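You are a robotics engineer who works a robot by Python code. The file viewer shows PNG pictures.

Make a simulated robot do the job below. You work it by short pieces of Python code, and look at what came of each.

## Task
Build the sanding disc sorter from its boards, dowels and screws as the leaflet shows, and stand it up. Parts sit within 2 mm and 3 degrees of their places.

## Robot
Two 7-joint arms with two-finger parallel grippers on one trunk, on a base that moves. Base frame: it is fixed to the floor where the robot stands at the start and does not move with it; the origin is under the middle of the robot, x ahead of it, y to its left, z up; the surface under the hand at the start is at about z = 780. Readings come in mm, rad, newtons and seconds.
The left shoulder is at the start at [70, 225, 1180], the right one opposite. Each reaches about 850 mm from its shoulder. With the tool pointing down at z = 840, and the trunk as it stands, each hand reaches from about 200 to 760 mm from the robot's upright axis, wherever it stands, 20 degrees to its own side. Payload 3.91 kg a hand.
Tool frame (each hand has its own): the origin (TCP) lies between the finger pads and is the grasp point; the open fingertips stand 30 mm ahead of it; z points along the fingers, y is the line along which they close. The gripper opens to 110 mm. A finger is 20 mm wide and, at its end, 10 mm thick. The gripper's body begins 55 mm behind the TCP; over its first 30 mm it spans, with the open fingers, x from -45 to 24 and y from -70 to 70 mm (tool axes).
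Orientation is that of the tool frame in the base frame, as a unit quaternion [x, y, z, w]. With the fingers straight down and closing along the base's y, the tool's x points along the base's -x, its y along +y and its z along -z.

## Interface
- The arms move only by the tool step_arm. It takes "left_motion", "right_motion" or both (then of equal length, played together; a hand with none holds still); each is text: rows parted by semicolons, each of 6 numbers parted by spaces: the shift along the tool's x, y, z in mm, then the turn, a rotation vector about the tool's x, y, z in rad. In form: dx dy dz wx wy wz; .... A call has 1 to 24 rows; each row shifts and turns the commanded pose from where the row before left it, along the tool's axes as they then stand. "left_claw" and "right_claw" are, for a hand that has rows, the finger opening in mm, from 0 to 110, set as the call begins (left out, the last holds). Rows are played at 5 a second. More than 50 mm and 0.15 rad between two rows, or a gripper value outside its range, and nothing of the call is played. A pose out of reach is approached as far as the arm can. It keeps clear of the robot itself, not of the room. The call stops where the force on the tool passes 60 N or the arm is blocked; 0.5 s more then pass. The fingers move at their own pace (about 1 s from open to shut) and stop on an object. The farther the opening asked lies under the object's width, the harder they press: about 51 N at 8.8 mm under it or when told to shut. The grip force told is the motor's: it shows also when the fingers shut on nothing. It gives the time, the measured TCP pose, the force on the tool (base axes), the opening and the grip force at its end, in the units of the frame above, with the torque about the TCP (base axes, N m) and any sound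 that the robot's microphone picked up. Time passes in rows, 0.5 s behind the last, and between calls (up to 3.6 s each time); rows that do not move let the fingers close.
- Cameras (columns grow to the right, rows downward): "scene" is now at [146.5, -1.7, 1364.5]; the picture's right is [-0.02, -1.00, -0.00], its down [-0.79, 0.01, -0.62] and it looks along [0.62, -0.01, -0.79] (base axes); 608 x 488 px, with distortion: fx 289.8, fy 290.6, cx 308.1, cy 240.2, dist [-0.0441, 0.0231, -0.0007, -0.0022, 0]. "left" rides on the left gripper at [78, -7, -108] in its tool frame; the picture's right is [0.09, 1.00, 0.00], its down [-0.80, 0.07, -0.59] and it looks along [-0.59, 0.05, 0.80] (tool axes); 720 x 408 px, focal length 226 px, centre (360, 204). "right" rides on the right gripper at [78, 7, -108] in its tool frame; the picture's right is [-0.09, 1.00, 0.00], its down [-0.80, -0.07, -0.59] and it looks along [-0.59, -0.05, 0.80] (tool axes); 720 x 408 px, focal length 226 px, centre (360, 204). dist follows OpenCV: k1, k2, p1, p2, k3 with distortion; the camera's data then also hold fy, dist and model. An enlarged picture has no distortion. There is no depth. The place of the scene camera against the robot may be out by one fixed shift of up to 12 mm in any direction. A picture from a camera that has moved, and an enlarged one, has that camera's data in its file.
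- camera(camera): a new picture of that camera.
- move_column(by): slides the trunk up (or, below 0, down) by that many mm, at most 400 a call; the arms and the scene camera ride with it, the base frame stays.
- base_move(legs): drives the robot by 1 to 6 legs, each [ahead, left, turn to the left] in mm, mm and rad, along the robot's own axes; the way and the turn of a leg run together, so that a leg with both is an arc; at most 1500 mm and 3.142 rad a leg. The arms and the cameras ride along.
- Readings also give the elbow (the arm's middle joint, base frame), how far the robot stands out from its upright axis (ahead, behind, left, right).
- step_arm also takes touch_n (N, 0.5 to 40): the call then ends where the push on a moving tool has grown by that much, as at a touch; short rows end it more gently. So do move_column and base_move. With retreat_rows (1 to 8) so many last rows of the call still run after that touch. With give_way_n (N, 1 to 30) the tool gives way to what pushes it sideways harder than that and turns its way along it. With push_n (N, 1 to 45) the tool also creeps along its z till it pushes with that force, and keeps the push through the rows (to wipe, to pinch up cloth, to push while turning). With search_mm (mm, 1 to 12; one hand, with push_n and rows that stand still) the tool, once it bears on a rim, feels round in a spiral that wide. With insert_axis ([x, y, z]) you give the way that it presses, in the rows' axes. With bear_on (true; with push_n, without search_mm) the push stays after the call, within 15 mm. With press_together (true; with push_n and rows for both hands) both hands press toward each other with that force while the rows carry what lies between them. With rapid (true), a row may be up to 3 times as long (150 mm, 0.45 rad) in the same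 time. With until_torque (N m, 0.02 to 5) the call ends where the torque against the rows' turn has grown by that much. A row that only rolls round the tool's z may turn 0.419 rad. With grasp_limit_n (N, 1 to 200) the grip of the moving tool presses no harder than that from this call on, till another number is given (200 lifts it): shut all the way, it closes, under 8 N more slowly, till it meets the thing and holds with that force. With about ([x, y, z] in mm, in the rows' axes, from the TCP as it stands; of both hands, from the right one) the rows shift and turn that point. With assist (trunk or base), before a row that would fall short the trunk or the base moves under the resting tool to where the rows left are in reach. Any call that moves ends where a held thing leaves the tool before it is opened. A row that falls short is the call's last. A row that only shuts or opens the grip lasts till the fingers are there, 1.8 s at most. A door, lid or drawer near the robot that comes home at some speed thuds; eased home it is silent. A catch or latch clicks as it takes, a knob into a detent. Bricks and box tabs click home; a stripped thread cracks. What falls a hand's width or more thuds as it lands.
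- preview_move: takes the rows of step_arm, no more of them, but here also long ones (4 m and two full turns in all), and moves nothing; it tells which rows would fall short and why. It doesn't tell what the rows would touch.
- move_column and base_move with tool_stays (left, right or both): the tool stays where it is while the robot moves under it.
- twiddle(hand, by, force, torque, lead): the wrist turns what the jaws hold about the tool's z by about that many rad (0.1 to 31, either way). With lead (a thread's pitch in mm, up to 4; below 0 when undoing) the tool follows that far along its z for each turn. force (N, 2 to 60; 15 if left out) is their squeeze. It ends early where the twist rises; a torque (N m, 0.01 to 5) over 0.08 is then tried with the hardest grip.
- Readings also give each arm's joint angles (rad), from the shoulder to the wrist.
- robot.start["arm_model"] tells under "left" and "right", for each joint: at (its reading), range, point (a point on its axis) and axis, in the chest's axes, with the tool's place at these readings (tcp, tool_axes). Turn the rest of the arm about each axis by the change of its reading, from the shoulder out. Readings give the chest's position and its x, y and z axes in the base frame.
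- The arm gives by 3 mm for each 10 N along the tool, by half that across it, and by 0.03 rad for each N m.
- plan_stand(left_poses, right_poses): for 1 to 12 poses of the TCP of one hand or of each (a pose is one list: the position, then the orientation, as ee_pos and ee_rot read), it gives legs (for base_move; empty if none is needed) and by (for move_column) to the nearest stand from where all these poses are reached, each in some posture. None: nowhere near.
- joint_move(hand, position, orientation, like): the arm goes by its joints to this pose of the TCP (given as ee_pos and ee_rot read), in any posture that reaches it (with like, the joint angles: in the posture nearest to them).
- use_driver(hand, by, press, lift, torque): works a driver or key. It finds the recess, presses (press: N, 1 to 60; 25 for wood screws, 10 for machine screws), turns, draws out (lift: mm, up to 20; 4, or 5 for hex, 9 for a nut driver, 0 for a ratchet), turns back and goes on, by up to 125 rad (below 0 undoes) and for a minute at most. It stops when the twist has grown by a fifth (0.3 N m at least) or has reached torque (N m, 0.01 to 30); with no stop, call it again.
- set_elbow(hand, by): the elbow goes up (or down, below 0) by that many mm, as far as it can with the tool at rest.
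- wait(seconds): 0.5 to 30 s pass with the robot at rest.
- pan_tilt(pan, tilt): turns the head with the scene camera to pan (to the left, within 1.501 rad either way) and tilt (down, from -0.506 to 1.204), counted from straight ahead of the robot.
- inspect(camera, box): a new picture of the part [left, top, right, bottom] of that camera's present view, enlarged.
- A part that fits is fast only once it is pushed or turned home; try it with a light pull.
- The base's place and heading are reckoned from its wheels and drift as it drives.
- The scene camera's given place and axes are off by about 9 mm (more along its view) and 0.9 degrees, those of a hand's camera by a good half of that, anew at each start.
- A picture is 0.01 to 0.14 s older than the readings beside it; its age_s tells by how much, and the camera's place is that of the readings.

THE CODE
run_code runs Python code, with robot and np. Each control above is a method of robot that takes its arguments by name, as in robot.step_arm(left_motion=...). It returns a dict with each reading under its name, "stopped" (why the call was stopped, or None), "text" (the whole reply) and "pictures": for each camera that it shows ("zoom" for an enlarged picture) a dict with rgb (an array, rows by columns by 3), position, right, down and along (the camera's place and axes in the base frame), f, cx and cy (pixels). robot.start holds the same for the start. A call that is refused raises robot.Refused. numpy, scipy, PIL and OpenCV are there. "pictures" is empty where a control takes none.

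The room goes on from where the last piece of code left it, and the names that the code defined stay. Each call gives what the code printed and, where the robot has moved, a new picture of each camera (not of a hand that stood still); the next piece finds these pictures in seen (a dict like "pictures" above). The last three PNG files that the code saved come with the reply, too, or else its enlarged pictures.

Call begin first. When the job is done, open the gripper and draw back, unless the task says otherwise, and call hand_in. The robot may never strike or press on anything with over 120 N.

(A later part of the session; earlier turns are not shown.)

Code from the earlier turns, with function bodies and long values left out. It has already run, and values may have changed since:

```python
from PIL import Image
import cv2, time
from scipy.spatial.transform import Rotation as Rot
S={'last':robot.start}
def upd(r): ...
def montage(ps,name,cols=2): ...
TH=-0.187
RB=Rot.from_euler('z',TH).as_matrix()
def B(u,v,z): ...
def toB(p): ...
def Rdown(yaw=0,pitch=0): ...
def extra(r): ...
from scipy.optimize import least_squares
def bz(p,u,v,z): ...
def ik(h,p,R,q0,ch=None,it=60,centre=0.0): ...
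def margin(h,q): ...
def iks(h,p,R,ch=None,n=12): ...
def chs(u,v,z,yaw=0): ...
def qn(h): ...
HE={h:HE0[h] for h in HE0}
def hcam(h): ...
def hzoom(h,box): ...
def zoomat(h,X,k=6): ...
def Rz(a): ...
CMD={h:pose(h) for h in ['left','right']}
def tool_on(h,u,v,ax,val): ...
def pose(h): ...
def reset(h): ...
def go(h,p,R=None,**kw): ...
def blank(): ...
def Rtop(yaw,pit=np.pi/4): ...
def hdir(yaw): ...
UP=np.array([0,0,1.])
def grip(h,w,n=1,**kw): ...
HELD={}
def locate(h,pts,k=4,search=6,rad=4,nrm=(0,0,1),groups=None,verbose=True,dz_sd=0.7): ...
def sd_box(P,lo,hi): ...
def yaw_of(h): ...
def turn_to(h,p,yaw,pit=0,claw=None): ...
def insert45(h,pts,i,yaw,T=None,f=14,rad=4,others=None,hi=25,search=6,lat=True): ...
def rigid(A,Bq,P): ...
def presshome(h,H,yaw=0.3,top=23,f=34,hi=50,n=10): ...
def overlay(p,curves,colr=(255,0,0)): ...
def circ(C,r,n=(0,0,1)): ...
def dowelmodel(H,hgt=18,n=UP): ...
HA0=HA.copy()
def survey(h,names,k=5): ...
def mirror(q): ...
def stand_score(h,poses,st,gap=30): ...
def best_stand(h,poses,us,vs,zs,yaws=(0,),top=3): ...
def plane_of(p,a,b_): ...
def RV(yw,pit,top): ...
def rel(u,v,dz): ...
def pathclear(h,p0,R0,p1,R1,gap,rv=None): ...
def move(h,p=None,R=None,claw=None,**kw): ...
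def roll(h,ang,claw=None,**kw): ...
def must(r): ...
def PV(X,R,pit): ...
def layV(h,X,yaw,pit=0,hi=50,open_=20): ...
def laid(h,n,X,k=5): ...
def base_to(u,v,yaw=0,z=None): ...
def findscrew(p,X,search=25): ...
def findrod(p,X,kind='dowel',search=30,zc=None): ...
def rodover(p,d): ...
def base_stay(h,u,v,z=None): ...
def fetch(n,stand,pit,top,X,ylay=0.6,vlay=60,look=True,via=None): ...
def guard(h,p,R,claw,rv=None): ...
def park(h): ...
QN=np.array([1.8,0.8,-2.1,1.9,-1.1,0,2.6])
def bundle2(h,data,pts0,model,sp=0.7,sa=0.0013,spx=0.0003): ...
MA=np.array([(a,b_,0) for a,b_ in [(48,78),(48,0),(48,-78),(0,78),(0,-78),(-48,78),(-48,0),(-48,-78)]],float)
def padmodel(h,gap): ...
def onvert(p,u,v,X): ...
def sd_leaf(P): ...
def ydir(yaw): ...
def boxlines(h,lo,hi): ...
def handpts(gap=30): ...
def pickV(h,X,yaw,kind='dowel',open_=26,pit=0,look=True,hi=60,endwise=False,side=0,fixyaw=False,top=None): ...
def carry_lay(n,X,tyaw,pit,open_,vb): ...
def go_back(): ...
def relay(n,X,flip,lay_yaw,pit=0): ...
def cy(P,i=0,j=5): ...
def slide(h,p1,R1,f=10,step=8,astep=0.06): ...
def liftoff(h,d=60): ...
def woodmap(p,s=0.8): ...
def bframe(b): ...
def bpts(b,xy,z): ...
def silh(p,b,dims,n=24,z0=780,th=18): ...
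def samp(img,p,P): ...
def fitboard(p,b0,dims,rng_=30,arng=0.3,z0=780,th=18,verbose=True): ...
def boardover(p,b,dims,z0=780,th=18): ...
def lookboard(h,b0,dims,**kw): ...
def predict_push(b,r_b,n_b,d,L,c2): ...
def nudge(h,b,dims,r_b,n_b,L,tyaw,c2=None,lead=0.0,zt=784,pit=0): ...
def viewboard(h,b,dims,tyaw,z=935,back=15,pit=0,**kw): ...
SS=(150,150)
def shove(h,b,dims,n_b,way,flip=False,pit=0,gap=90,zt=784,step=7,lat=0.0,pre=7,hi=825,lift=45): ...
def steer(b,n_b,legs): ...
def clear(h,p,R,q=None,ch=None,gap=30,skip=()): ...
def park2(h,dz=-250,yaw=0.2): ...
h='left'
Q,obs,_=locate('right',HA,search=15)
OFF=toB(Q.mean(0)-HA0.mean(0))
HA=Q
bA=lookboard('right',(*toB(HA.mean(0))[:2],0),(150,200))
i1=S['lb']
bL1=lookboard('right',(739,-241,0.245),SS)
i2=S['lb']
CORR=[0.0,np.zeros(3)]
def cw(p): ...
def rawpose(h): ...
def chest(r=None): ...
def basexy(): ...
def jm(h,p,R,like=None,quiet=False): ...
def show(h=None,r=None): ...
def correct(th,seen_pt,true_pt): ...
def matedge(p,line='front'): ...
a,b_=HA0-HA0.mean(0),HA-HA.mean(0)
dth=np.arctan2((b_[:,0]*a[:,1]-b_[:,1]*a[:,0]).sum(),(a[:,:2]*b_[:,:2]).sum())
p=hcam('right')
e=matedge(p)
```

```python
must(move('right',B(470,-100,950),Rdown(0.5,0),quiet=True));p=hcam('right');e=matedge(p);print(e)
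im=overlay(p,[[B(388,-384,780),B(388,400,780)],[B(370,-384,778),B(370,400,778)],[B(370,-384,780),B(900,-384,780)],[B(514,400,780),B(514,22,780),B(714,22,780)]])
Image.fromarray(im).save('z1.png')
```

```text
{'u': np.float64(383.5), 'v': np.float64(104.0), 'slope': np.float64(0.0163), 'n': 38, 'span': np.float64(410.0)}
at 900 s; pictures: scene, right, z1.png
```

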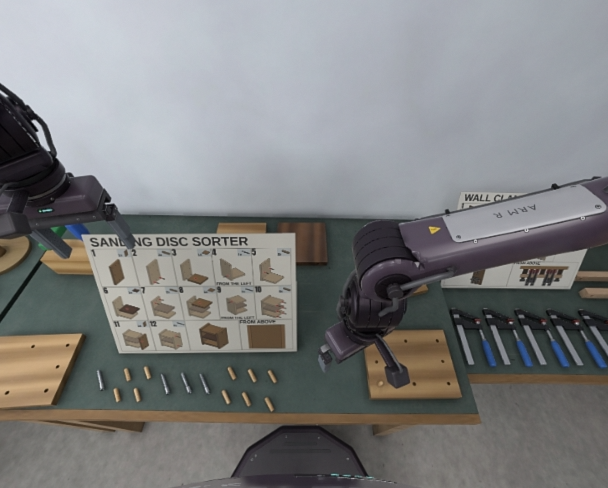

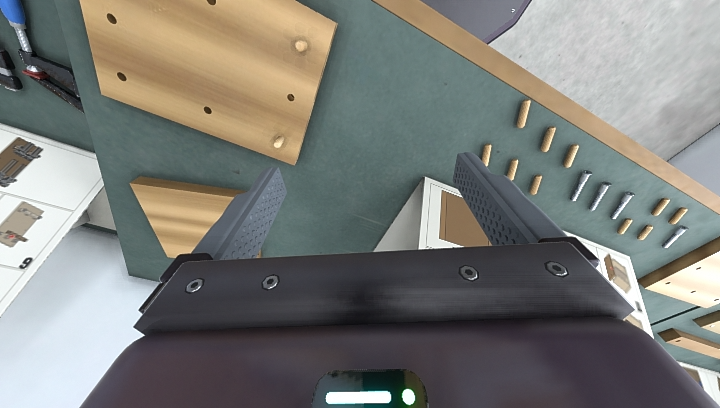

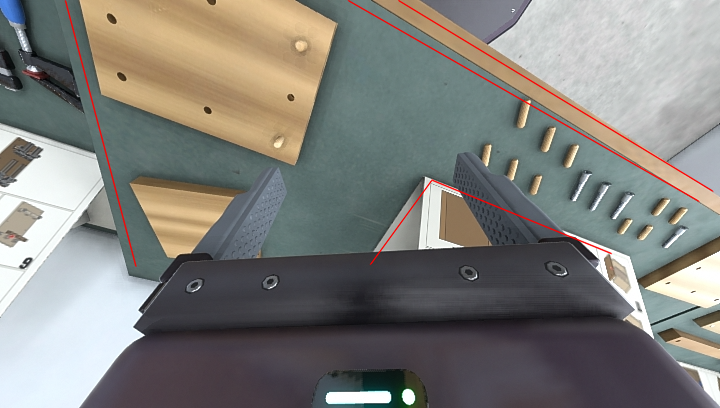

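```python
f=correct(0.016,HA.mean(0),HA0.mean(0));HA=f(HA);OFF=np.zeros(3)
def fb(b,th): return np.r_[toB(f(B(b[0],b[1],0)))[:2],b[2]+th]
bA=fb(bA,0.016);bL1=fb(bL1,0.016);print(bA,bL1,basexy())
p=hcam('right');print(matedge(p))
z=hzoom('right',[365,150,485,218]);z2=hzoom('right',[400,0,580,102])
im=overlay(z,[[B(514,400,780),B(514,22,780),B(714,22,780)]]);im2=overlay(z2,[[B(388,-384,780),B(388,400,780)],[B(370,-384,778),B(370,400,778)]])
montage([im,im2],'m1.png')
```

```text
[ 492.368 -245.251    0.011] [ 735.438 -243.054    0.252] [155.007   2.741   0.013]
{'u': np.float64(388.8), 'v': np.float64(120.0), 'slope': np.float64(0.0), 'n': 34, 'span': np.float64(380.0)}
at 900 s; pictures: m1.png
```

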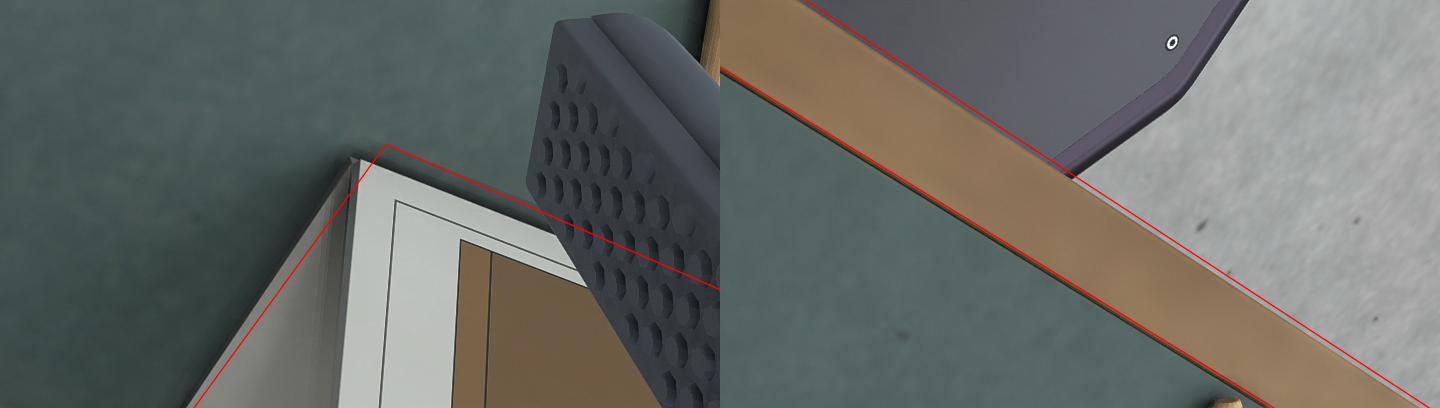

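```python
h='right';SA=(150,200)
print(bz(z,354,156,780))
base_to(200,0)
shove(h,bA,SA,(-1,0),[(470,-245.4,0)],gap=100)
shove(h,(470,-245.4,0),SA,(0,-1),[(470,-264,0)],flip=True,gap=90,hi=830,lift=50)
must(move(h,B(620,-200,900),quiet=True))
base_to(260,0)
way=steer(bL1,(-1,0),[(85,0),(10,0)]);print(way)
shove(h,bL1,SS,(-1,0),way)
bL1=viewboard(h,way[-1],SS,np.pi/2,z=945,back=-20);Image.fromarray(S['lb']).save('z1.png')
```

```text
[519.6  17.1 780. ]
base [200.525   2.819   0.005]
  shoved; F [1.1 0.3 0.5]
  shoved; F [-0.5  2.   1.3]
base [259.635  -0.635   0.003]
[array([ 651.333, -253.712,    0.   ]), array([ 641.333, -253.712,    0.   ])]
  (close: {'wall': 13} )
  (close: {'wall': 13} )
  shoved; F [0.4 0.1 0.9]
  board [ 640.264 -251.989    0.003] edge points [24, 24, 24, 24] grow 0.34 mad 0.31
at 940 s; pictures: scene, right, left, z1.png
```

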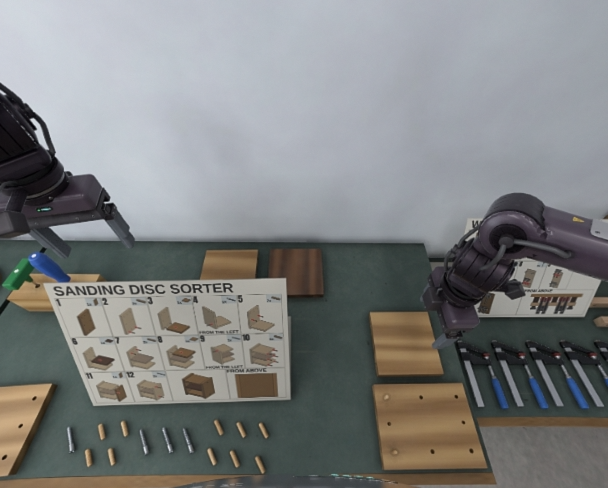

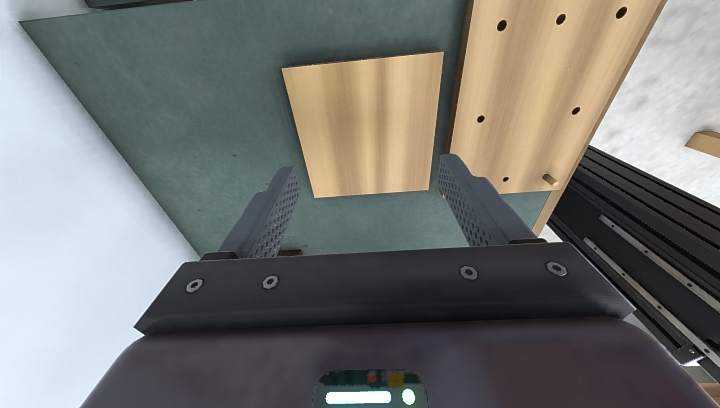

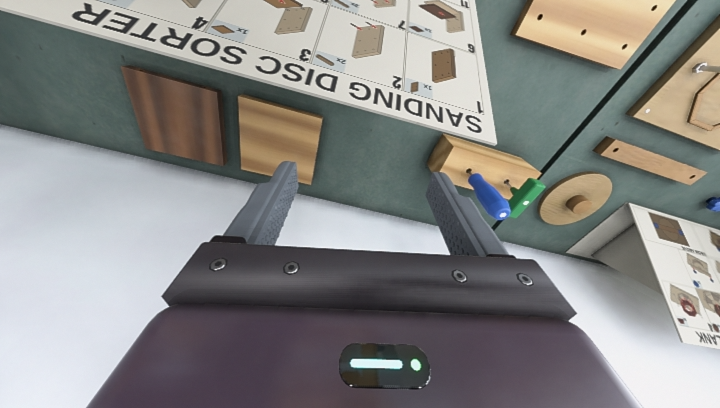

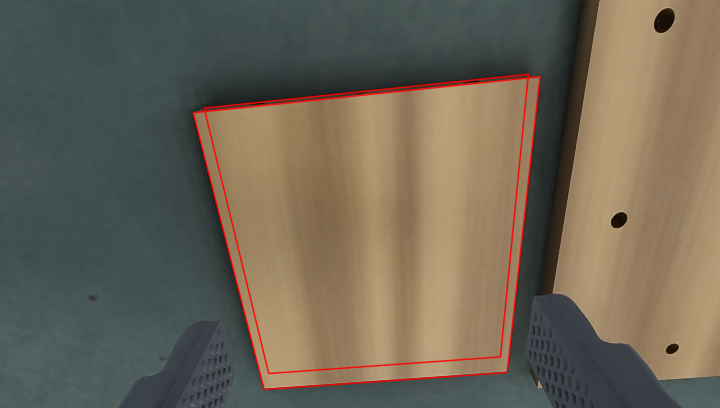

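```python
shove(h,bL1,SS,(0,1),[(640,-75,0)])
base_to(150,0)
bL1=viewboard(h,(640,-75,0),SS,np.pi/2,z=945,back=-40)
must(turn_to(h,B(700,-110,900),np.pi))
way=[(560,-75,0),(470,-75,0)]
shove(h,bL1,SS,(-1,0),way,gap=86,pre=6)
bL1=viewboard(h,way[-1],SS,np.pi,z=945,back=-30);i1=S['lb'];print(matedge(hcam(h)))
montage([i1],'m1.png',1)
```

```text
shoved; F [ 0.7 -0.5  0. ]
base [149.602   1.22   -0.001]
  board [638.581 -73.843   0.001] edge points [24, 24, 24, 24] grow 0.49 mad 0.23
  shoved; F [-0.3 -0.6  0.6]
  board [461.051 -75.306   0.   ] edge points [0, 13, 22, 22] grow 0.11 mad 0.09
{'u': np.float64(389.8), 'v': np.float64(198.0), 'slope': np.float64(0.0004), 'n': 22, 'span': np.float64(490.0)}
at 977 s; pictures: scene, right, left, m1.png
```

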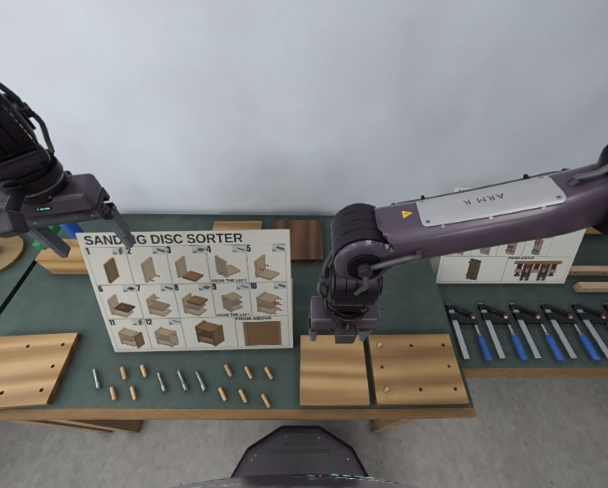

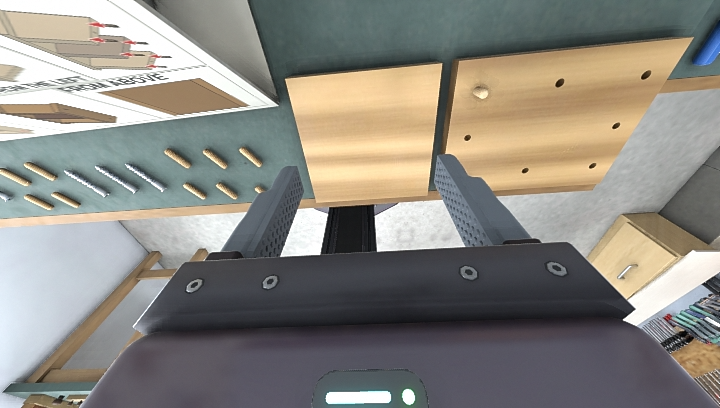

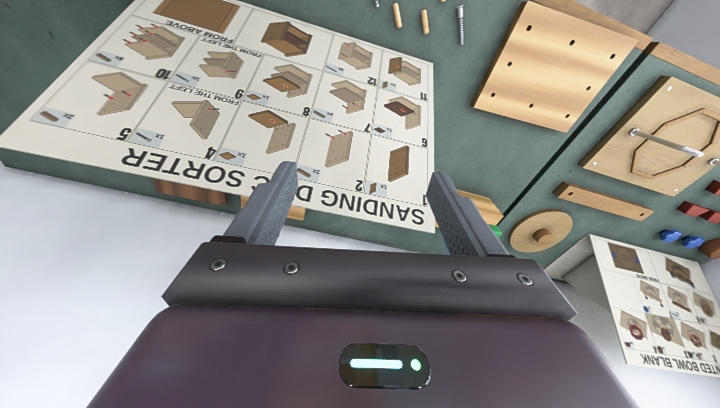

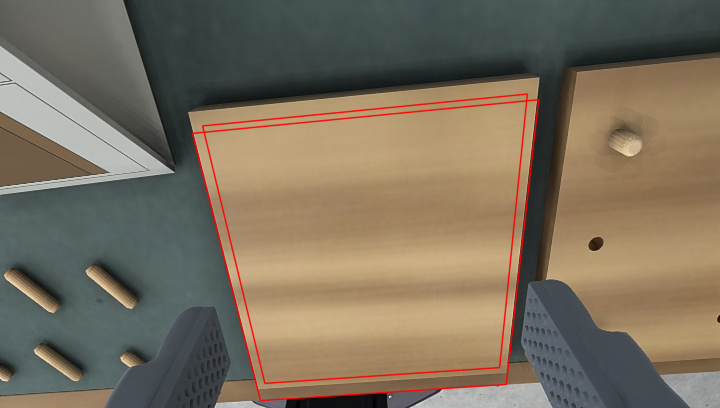

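```python
if '_silh' not in globals(): _silh=silh
def silh(p,b,dims,n=24,z0=780,th=18):
    E=_silh(p,b,dims,n,z0,th);u=(bpts(b,E[:,:2],0)@RB)[:,0]
    return E[(u>410)|(u<352)]
bL1=lookboard(h,(469,-75,0),SS,rng_=8,arng=0.05)
shove(h,bL1,SS,(-1,0),[(407,-75,0)],gap=86,pre=5,step=4)
bL1=viewboard(h,(407,-75,0),SS,np.pi,z=945,back=-60,rng_=8,arng=0.05);Image.fromarray(S['lb']).save('z1.png')
def RH(yaw=0,rl=0,pit=0):
    "level tool pointing ahead; rl=0: camera on top, fingers closing sideways; rl turns about the tool's z"
    return Rtop(yaw,np.pi/2-pit)@Rz(rl)
for st in [(-60,0,1200),(-60,100,1200),(-100,50,1150),(-30,0,1250)]:
    ch=chs(*st);print(st)
    for x,rl in [((290,-75,789),np.pi/2),((338,-75,789),np.pi/2),((338,-75,789),-np.pi/2),((400,-186,900),0),((400,-186,900),np.pi)]:
        print('  ',x,round(rl,2),[(q.round(2),round(margin(h,q),2)) for q in iks(h,B(*x),RH(0,rl),ch,n=6)[:1]])
```

```text
board [469.179 -75.279  -0.001] edge points [24, 0, 22, 22] grow 0.11 mad 0.06
  shoved; F [0.5 0.4 0.1]
  board [408.082 -74.813  -0.003] edge points [24, 11, 14, 12] grow -0.01 mad 0.13
(-60, 0, 1200)
   (290, -75, 789) 1.57 [(array([-0.48,  0.26, -0.88,  1.71,  0.97,  0.38, -1.4 ]), 0.5)]
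   (338, -75, 789) 1.57 [(array([-0.38,  0.23, -0.84,  1.66,  0.9 ,  0.31, -1.4 ]), 0.56)]
   (338, -75, 789) -1.57 [(array([-0.4 ,  0.22, -0.81,  1.67,  0.87,  0.32,  1.72]), 0.6)]
   (400, -186, 900) 0 [(array([-0.02,  0.82, -1.08,  2.04,  1.14, -0.2 , -2.75]), 0.26)]
   (400, -186, 900) 3.14 [(array([-0.3 ,  0.65, -0.72,  2.07,  0.87, -0.08,  0.28]), 0.44)]
(-60, 100, 1200)
   (290, -75, 789) 1.57 [(array([-0.53,  0.52, -0.79,  1.81,  0.99,  0.33, -1.2 ]), 0.48)]
   (338, -75, 789) 1.57 [(array([-0.44,  0.48, -0.74,  1.76,  0.9 ,  0.26, -1.21]), 0.57)]
   (338, -75, 789) -1.57 [(array([-0.5 ,  0.43, -0.64,  1.78,  0.8 ,  0.3 ,  1.88]), 0.66)]
   (400, -186, 900) 0 [(array([-0.28,  1.05, -0.76,  2.04,  1.  , -0.13, -2.47]), 0.47)]
   (400, -186, 900) 3.14 [(array([-0.24,  1.07, -0.81,  2.04,  1.02, -0.14,  0.68]), 0.44)]
(-100, 50, 1150)
   (290, -75, 789) 1.57 [(array([-0.53,  0.36, -0.71,  1.94,  0.8 ,  0.24, -1.46]), 0.57)]
   (338, -75, 789) 1.57 [(array([-0.3 ,  0.43, -0.83,  1.85,  0.91,  0.1 , -1.36]), 0.55)]
   (338, -75, 789) -1.57 [(array([-0.45,  0.27, -0.6 ,  1.88,  0.66,  0.19,  1.66]), 0.63)]
   (400, -186, 900) 0 [(array([ 0.05,  1.01, -0.96,  2.12,  1.01, -0.34, -2.58]), 0.4)]
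   (400, -186, 900) 3.14 [(array([-0.07,  0.96, -0.82,  2.12,  0.93, -0.31,  0.53]), 0.39)]
(-30, 0, 1250)
   (290, -75, 789) 1.57 [(array([-0.59,  0.12, -0.71,  1.54,  0.81,  0.6 , -1.4 ]), 0.52)]
   (338, -75, 789) 1.57 [(array([-0.52,  0.06, -0.62,  1.52,  0.67,  0.55, -1.46]), 0.47)]
   (338, -75, 789) -1.57 [(array([-0.44,  0.14, -0.75,  1.49,  0.85,  0.49,  1.79]), 0.54)]
   (400, -186, 900) 0 [(array([-0.17,  0.74, -1.02,  1.93,  1.12, -0.03, -2.72]), 0.28)]
   (400, -186, 900) 3.14 [(array([-0.55,  0.4 , -0.48,  1.98,  0.62,  0.17,  0.2 ]), 0.53)]
at 987 s; pictures: scene, right, z1.png
```

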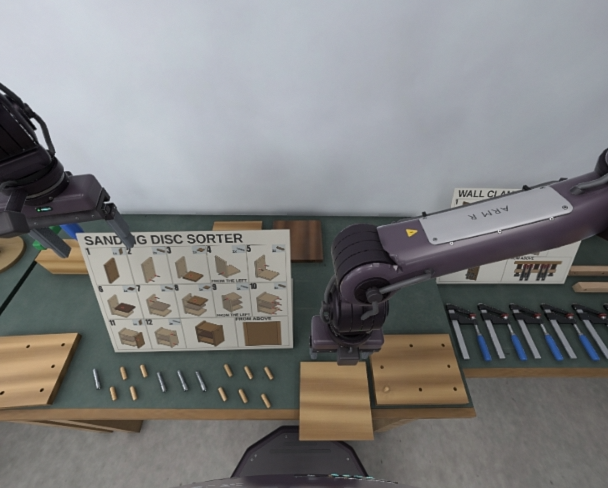

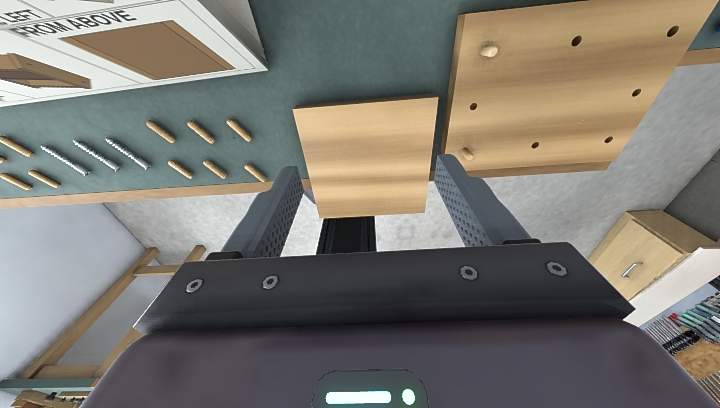

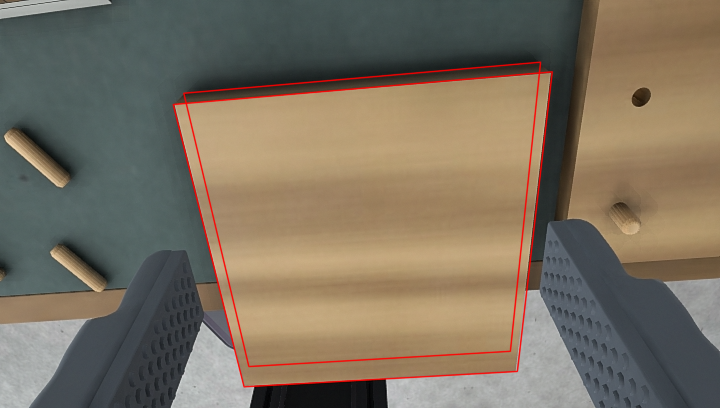

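```python
def bq(h,p,R,ch,seeds,it=45):
    best=None
    for s in seeds:
        q,e=ik(h,p,R,s,ch,it=it,centre=0.3)
        if e<3e-3 and (best is None or margin(h,q)>margin(h,best)): best=q
    return best
SH=[np.array([-0.3,0.7,-0.8,1.8,1.0,0.1,-2.5])];SHB=[np.array([-0.3,0.7,-0.8,1.8,1.0,0.1,0.6])]
SD=[np.array([1.9,0.6,-2.1,1.7,-1.1,0.3,1.0])];S45L=[np.array([1.0,1.0,-1.5,1.9,-0.3,-0.5,1.3])]
def mg(h,q): return '  -- ' if q is None else '%5.2f'%margin(h,q)
t0=time.time()
for ub in (-50,30):
  for vb in (-150,-250,-350):
    for z in (1330,1420):
      ch=chs(ub,vb,z);line='base %4d %4d %4d |'%(ub,vb,z)
      for yw in (0,0.4):
        C=B(475,-240,855);P=C-hdir(yw)*40
        line+=' hold yaw%.1f'%yw+mg('right',bq('right',P,RH(yw,0),ch,SH))+mg('right',bq('right',P+UP*50,RH(yw,np.pi),ch,SHB))
      line+=' | driver'+mg('left',bq('left',B(475,-240,1105),Rdown(-1.57,0),ch,SD))+mg('left',bq('left',B(475,-240,1065),Rdown(-1.57,0),ch,SD))
      line+=' | screw'+mg('left',bq('left',B(460,-220,1000),Rdown(-0.8,0.785),ch,S45L))
      print(line)
print(time.time()-t0)
```

```text
base  -50 -150 1330 | hold yaw0.0 0.30 0.61 hold yaw0.4 0.52 0.86 | driver 0.16 0.16 | screw 0.76
base  -50 -150 1420 | hold yaw0.0 0.24 0.45 hold yaw0.4 0.51 0.77 | driver 0.15 0.14 | screw 0.84
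base  -50 -250 1330 | hold yaw0.0 0.23 0.37 hold yaw0.4 0.46 0.74 | driver 0.26 0.26 | screw 0.61
base  -50 -250 1420 | hold yaw0.0  --  0.15 hold yaw0.4 0.30 0.55 | driver 0.25 0.25 | screw 0.80
base  -50 -350 1330 | hold yaw0.0  --  0.05 hold yaw0.4 0.41 0.48 | driver 0.23 0.24 | screw 0.56
base  -50 -350 1420 | hold yaw0.0  --   --  hold yaw0.4  --  0.24 | driver 0.25 0.25 | screw 0.75
base   30 -150 1330 | hold yaw0.0 0.28 0.56 hold yaw0.4 0.45 0.73 | driver 0.29 0.28 | screw 0.51
base   30 -150 1420 | hold yaw0.0 0.31 0.49 hold yaw0.4 0.43 0.75 | driver 0.27 0.25 | screw 0.70
base   30 -250 1330 | hold yaw0.0 0.21 0.40 hold yaw0.4 0.39 0.75 | driver 0.30 0.29 | screw 0.35
base   30 -250 1420 | hold yaw0.0 0.01 0.21 hold yaw0.4 0.40 0.62 | driver 0.29 0.28 | screw 0.56
base   30 -350 1330 | hold yaw0.0  --  0.10 hold yaw0.4 0.34 0.53 | driver 0.24 0.25 | screw 0.30
base   30 -350 1420 | hold yaw0.0  --   --  hold yaw0.4 0.09 0.34 | driver 0.26 0.26 | screw 0.51
4.0855748653411865
at 987 s; pictures: none, as the robot has not moved
```

```python
h='right'
must(move(h,B(600,-150,1000),quiet=True))
base_to(-50,0,z=1270)
must(move(h,B(455,-90,950),quiet=True))
bL1=lookboard(h,bL1,SS,rng_=12,arng=0.05);print(matedge(hcam(h)))
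must(move(h,B(520,-262,940),quiet=True))
HA=MA+B(0,0,0);HA=np.array([B(470+x,-264+y,798) for x,y,_ in MA]);HA,obs,_=locate(h,HA,search=12);print(toB(HA.mean(0)),toB(HA[0]),toB(HA[5]))
must(move(h,B(340,-120,930),Rtop(0,0.8),quiet=True))
must(move(h,B(290,-80,870),RH(0,0.9),claw=44,quiet=True))
go(h,B(280,bL1[1],789),RH(bL1[2],np.pi/2));print(qn(h))
```

```text
base [-49.383  -1.759  -0.006]
  board [406.838 -76.23   -0.006] edge points [24, 20, 14, 14] grow 0.46 mad 0.07
{'u': np.float64(389.5), 'v': np.float64(180.0), 'slope': np.float64(0.0018), 'n': 24, 'span': np.float64(480.0)}
  holes [1, 3, 2, 6, 7] shift [ 0.3  -1.32 -0.14] yaw 0.0002 rms 0.12 r [3.88, 3.58, 3.9, 3.85, 3.86]
[ 470.294 -265.325  797.857] [ 518.28  -187.316  797.857] [ 422.28  -187.334  797.857]
Traceback (most recent call last):
  File "code86", line 10, in <module>
    must(move(h,B(290,-80,870),RH(0,0.9),claw=44,quiet=True))
         ~~~~^^^^^^^^^^^^^^^^^^^^^^^^^^^^^^^^^^^^^^^^^^^^^^^
  File "code42", line 19, in move
    if np.linalg.norm(p-p0)>8 or np.linalg.norm(R-R0)>0.05: guard(h,p,R,claw)
                                                            ~~~~~^^^^^^^^^^^^
  File "code49", line 12, in guard
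    if 'every row is in reach' not in t: raise Exception('to %s: %s'%(toB(p).round(),t))
                                         ^^^^^^^^^^^^^^^^^^^^^^^^^^^^^^^^^^^^^^^^^^^^^^^
Exception: to [290. -80. 870.]: right hand would fall short: row 4, 5, 6, 7, 8, 9 (row 4: the arm would meet the robot's body; short by 10.0 mm and 0.122 rad; another posture of the arm reaches the last pose; with assist the robot looks for a place from which the rows are in reach)
at 998 s; pictures: scene, right, left, 1257_zoom.png, 1258_zoom.png, 1259_zoom.png
```

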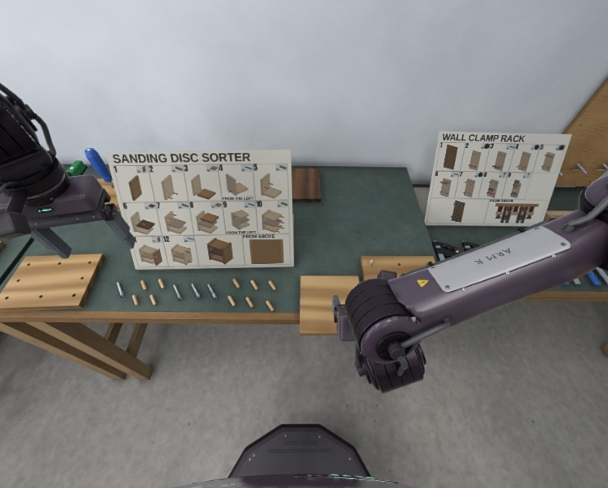

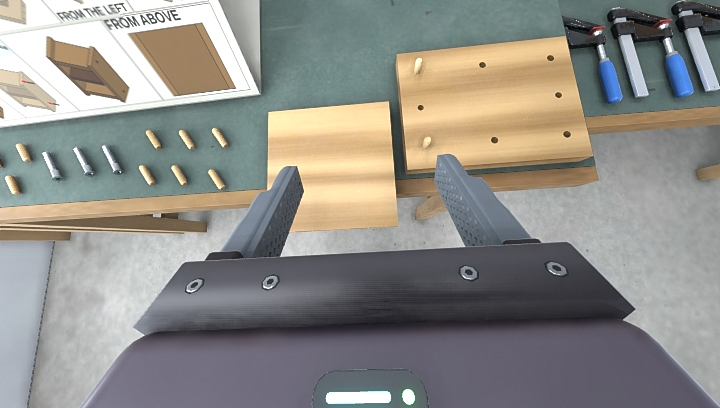

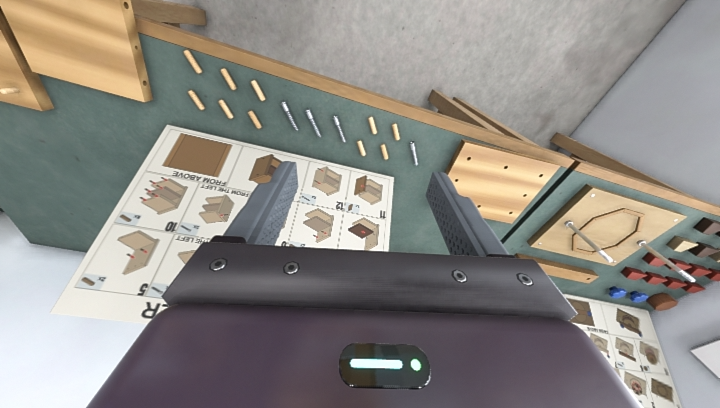

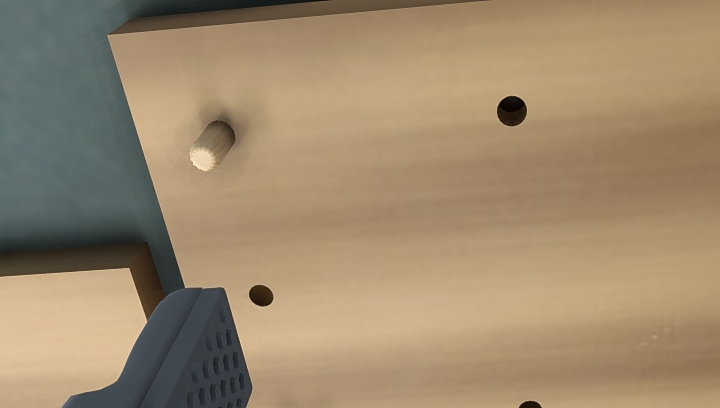

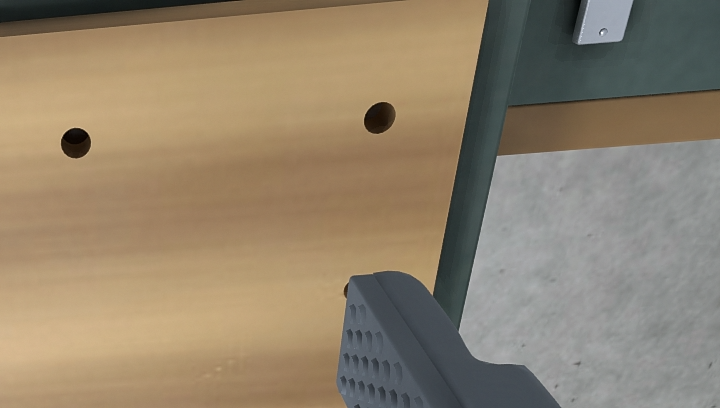

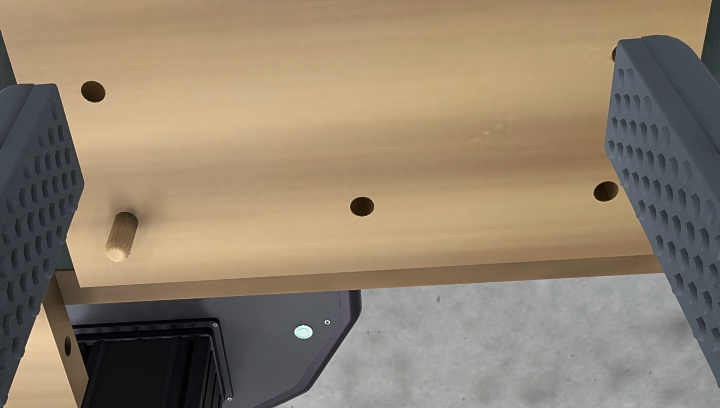

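```python
base_to(-130,70)
must(move(h,B(455,-100,940),Rtop(0,0.3),quiet=True))
bL1=lookboard(h,bL1,SS,rng_=12,arng=0.05);print(matedge(hcam(h)))
must(move(h,B(470,-262,930),quiet=True));HA,obs,_=locate(h,HA,search=12);print(toB(HA.mean(0)),toB(HA[0]),toB(HA[5]));blank()
must(move(h,B(340,-120,930),Rtop(0,0.8),quiet=True))
must(move(h,B(290,-80,870),RH(0,0.9),claw=44,quiet=True))
go(h,B(280,bL1[1],789),RH(bL1[2],np.pi/2));print(qn(h))
```

```text
base [-135.814   71.929    0.002]
  board [408.58  -74.115  -0.003] edge points [24, 24, 6, 0] grow -0.98 mad 0.17
{'u': np.float64(389.5), 'v': np.float64(197.0), 'slope': np.float64(0.0017), 'n': 22, 'span': np.float64(480.0)}
  holes [1, 2, 6] shift [0.97 0.81 0.27] yaw -0.0002 rms 0.17 r [3.88, 3.92, 3.89]
[ 471.271 -264.514  798.123] [ 519.272 -186.515  798.123] [ 423.272 -186.513  798.123]
right p [280.9 -73.5 789. ] z [ 1.    -0.001 -0.   ] y [-0.     0.002 -1.   ] F [ 0.5  1.1 -0.2] M [-0.02 -0.   -0.01] gap 43.9 0.0
[-0.099  0.421 -1.145  1.356  1.215  0.171 -0.941]
at 1009 s; pictures: scene, right, left, n.png
```

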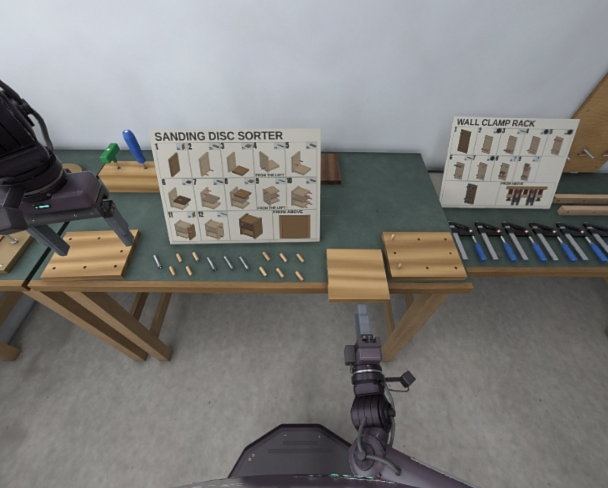

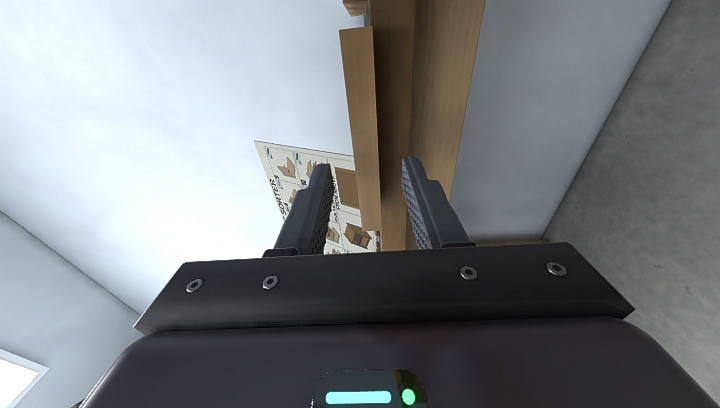

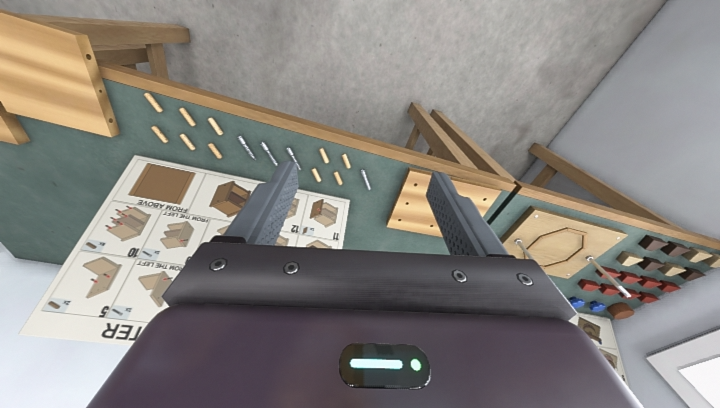

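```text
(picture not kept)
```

```python
bL1=np.array([408.0,-75.3,-0.005])
r=move(h,B(336,bL1[1],789),RH(bL1[2],np.pi/2),step=8,touch_n=4)
z=hzoom(h,[240,0,480,136]);z2=hzoom(h,[260,120,480,245])
montage([boardover(z,bL1,SS),boardover(z2,bL1,SS)],'m1.png')
```

```text
right p [337.2 -74.8 788.6] z [ 1.    -0.     0.001] y [ 0.001  0.001 -1.   ] F [-0.   0.1 -1.5] M [ 0.01 -0.05  0.  ] gap 43.9 0.1
at 1012 s; pictures: scene, right, m1.png
```

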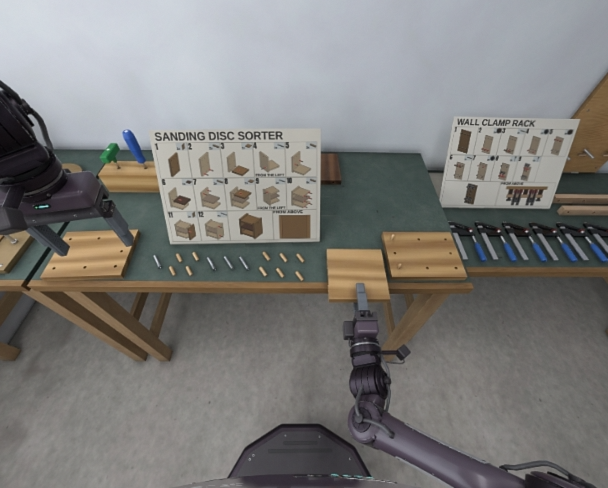

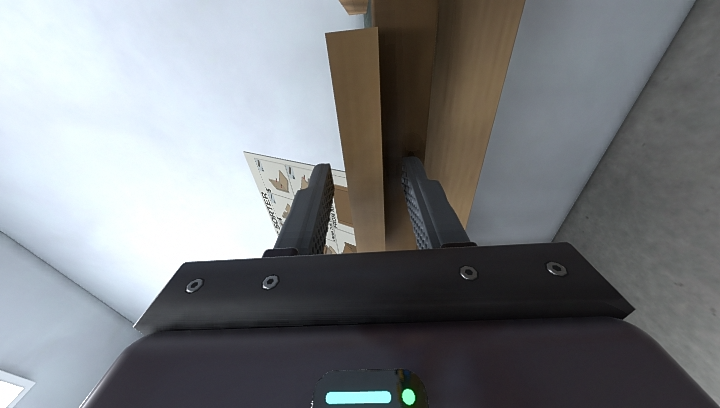

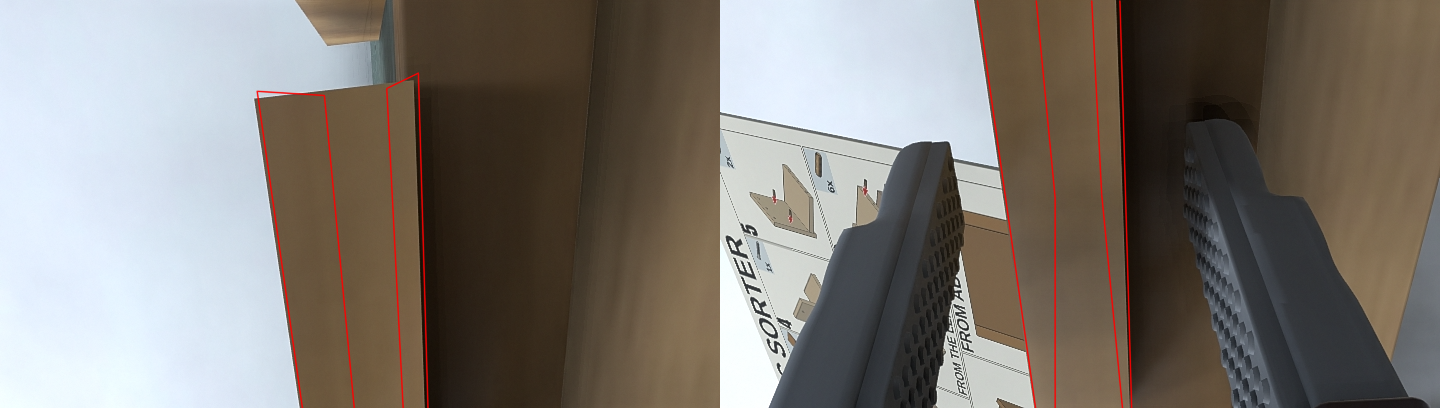

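```python
grip(h,24,1);grip(h,0,3);show(h)
t,R=pose(h);HELD['c']=R.T@(B(bL1[0],bL1[1],789)-t);HELD['c'][1]=0;print(HELD['c'])
z0=hzoom(h,[290,10,410,78])
r=move(h,t+UP*15,step=3);r=move(h,B(330,-90,925),step=15)
z1=hzoom(h,[290,10,410,78])
r=move(h,B(350,-140,930),RH(0,np.pi),step=15,astep=0.08);print(qn(h))
z2=hzoom(h,[290,10,410,78])
montage([z0,z1,z2],'m1.png')
```

```text
right p [335.2 -74.2 788.5] z [1.    0.001 0.   ] y [ 0.  0. -1.] F [ 0.8 -0.3  2.3] M [0.   0.1  0.01] gap 17.7 50.5
[-0.016  0.    71.638]
right p [336.4 -75.5 801.7] z [ 1.    -0.002  0.001] y [ 0.001 -0.001 -1.   ] F [-0.2 -0.4 -2.7] M [0.04 0.24 0.01] gap 17.7 51.1
right p [328.5 -90.5 925.2] z [ 1.    -0.002  0.001] y [ 0.001 -0.001 -1.   ] F [-0.2 -0.4 -2.3] M [0.01 0.22 0.02] gap 17.7 51.1
right p [ 349.5 -139.6  930. ] z [ 1.    -0.002 -0.001] y [ 0.002  1.    -0.002] F [-0.3  0.1 -2.8] M [0.04 0.21 0.  ] gap 17.7 51.5
[-0.197  0.71  -0.791  1.92   0.911 -0.065  0.443]
at 1022 s; pictures: scene, right, m1.png
```

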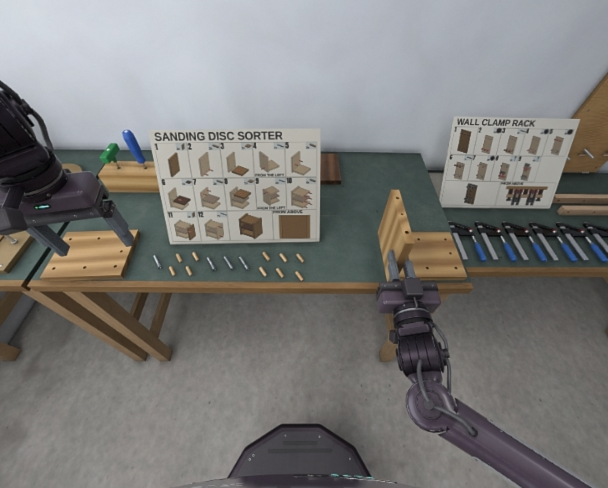

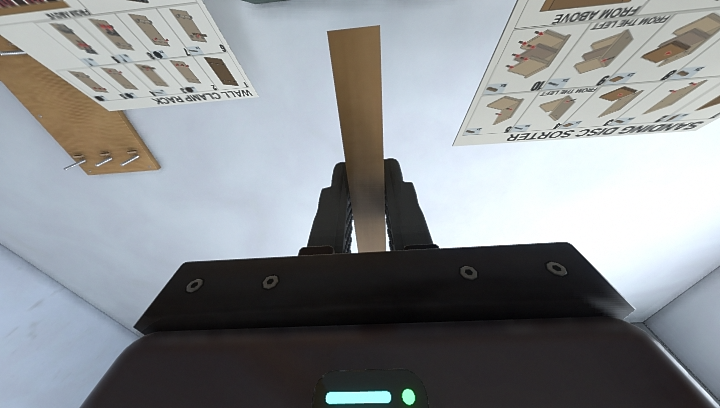

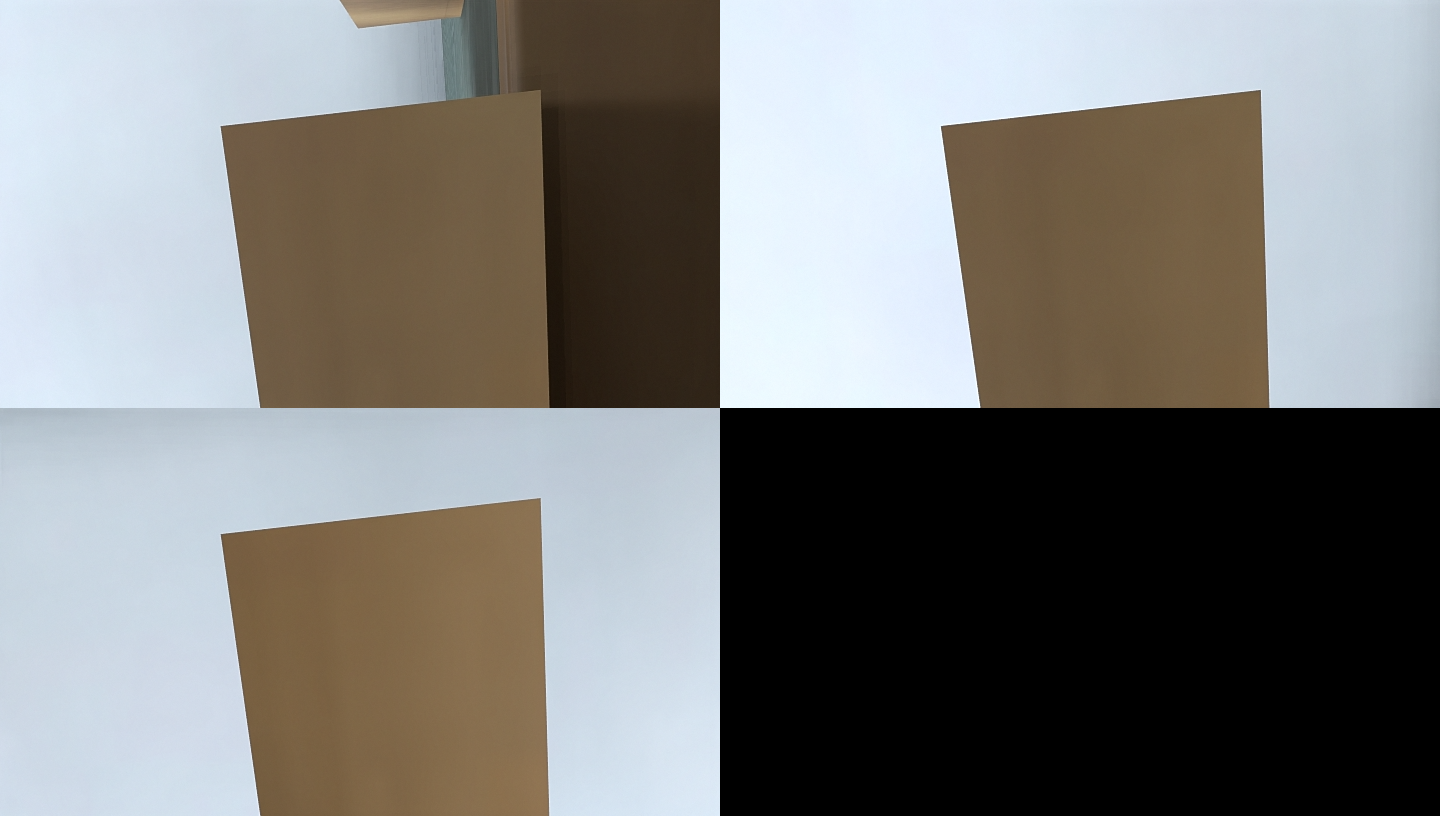

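```python
def front_corner(h,box,a,b_,k=6):
    A=[tool_on(h,box[0]+u/k,box[1]+v/k,2,0) for u,v in (a,b_)];c=HE[h][0];s=18/abs(A[0][1]-A[1][1]);return [c+(x-c)*s for x in A]
print(front_corner(h,(290,10),(221,126),(541,90)))
def heldover(p,h,c,dims,holes=()):
    t,R=pose(h);c=np.array(c);L=boxlines(h,c-np.array(dims)/2,c+np.array(dims)/2)
    return L+[circ(t+R@np.array(x,float),4,R[:,0]) for x in holes]
cH=HELD['c'];HOL=[cH+[75,0,48],cH+[75,0,-48]]
mid=(HA[0]+HA[5])/2;yawA=np.arctan2(*toB(HA[0]-HA[5])[[1,0]]);RI=RH(yawA,np.pi)
def over(hgt): return mid+UP*hgt-RI@(cH+[75,0,0])
go(h,over(30),RI,step=15);go(h,over(21),step=5)
must(move('left',B(330,150,980),Rdown(-0.7,0.6),claw=110,quiet=True))
go('left',B(380,-20,850),Rdown(-0.95,0.785))
ims=[]
for X in (HA[0],HA[5]):
    p=zoomat('left',X+UP*16,6);ims.append(overlay(p,dowelmodel(X)+heldover(p,h,cH,(150,18,150),HOL)))
p=hzoom(h,[260,0,440,102]);ims.append(overlay(p,dowelmodel(HA[0])+dowelmodel(HA[5])))
montage(ims,'m1.png')
```

```text
[array([74.598, -8.907, -2.948]), array([74.608,  9.093, -2.948])]
right p [ 400.3 -185.7  902.9] z [1.    0.005 0.001] y [-0.005  1.     0.006] F [-0.4  0.2 -2.7] M [-0.03  0.2  -0.01] gap 17.7 50.8
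right p [ 399.3 -186.4  894.1] z [1.    0.006 0.001] y [-0.006  1.     0.007] F [ 0.6  0.4 -2.6] M [-0.03  0.18 -0.01] gap 17.7 51.8
left p [380.4 -21.1 850.4] z [ 0.412 -0.575 -0.707] y [0.814 0.581 0.002] F [0.1 0.6 0.8] M [-0.01 -0.03  0.  ] gap 109.9 0.1
at 1031 s; pictures: scene, right, left, m1.png
```

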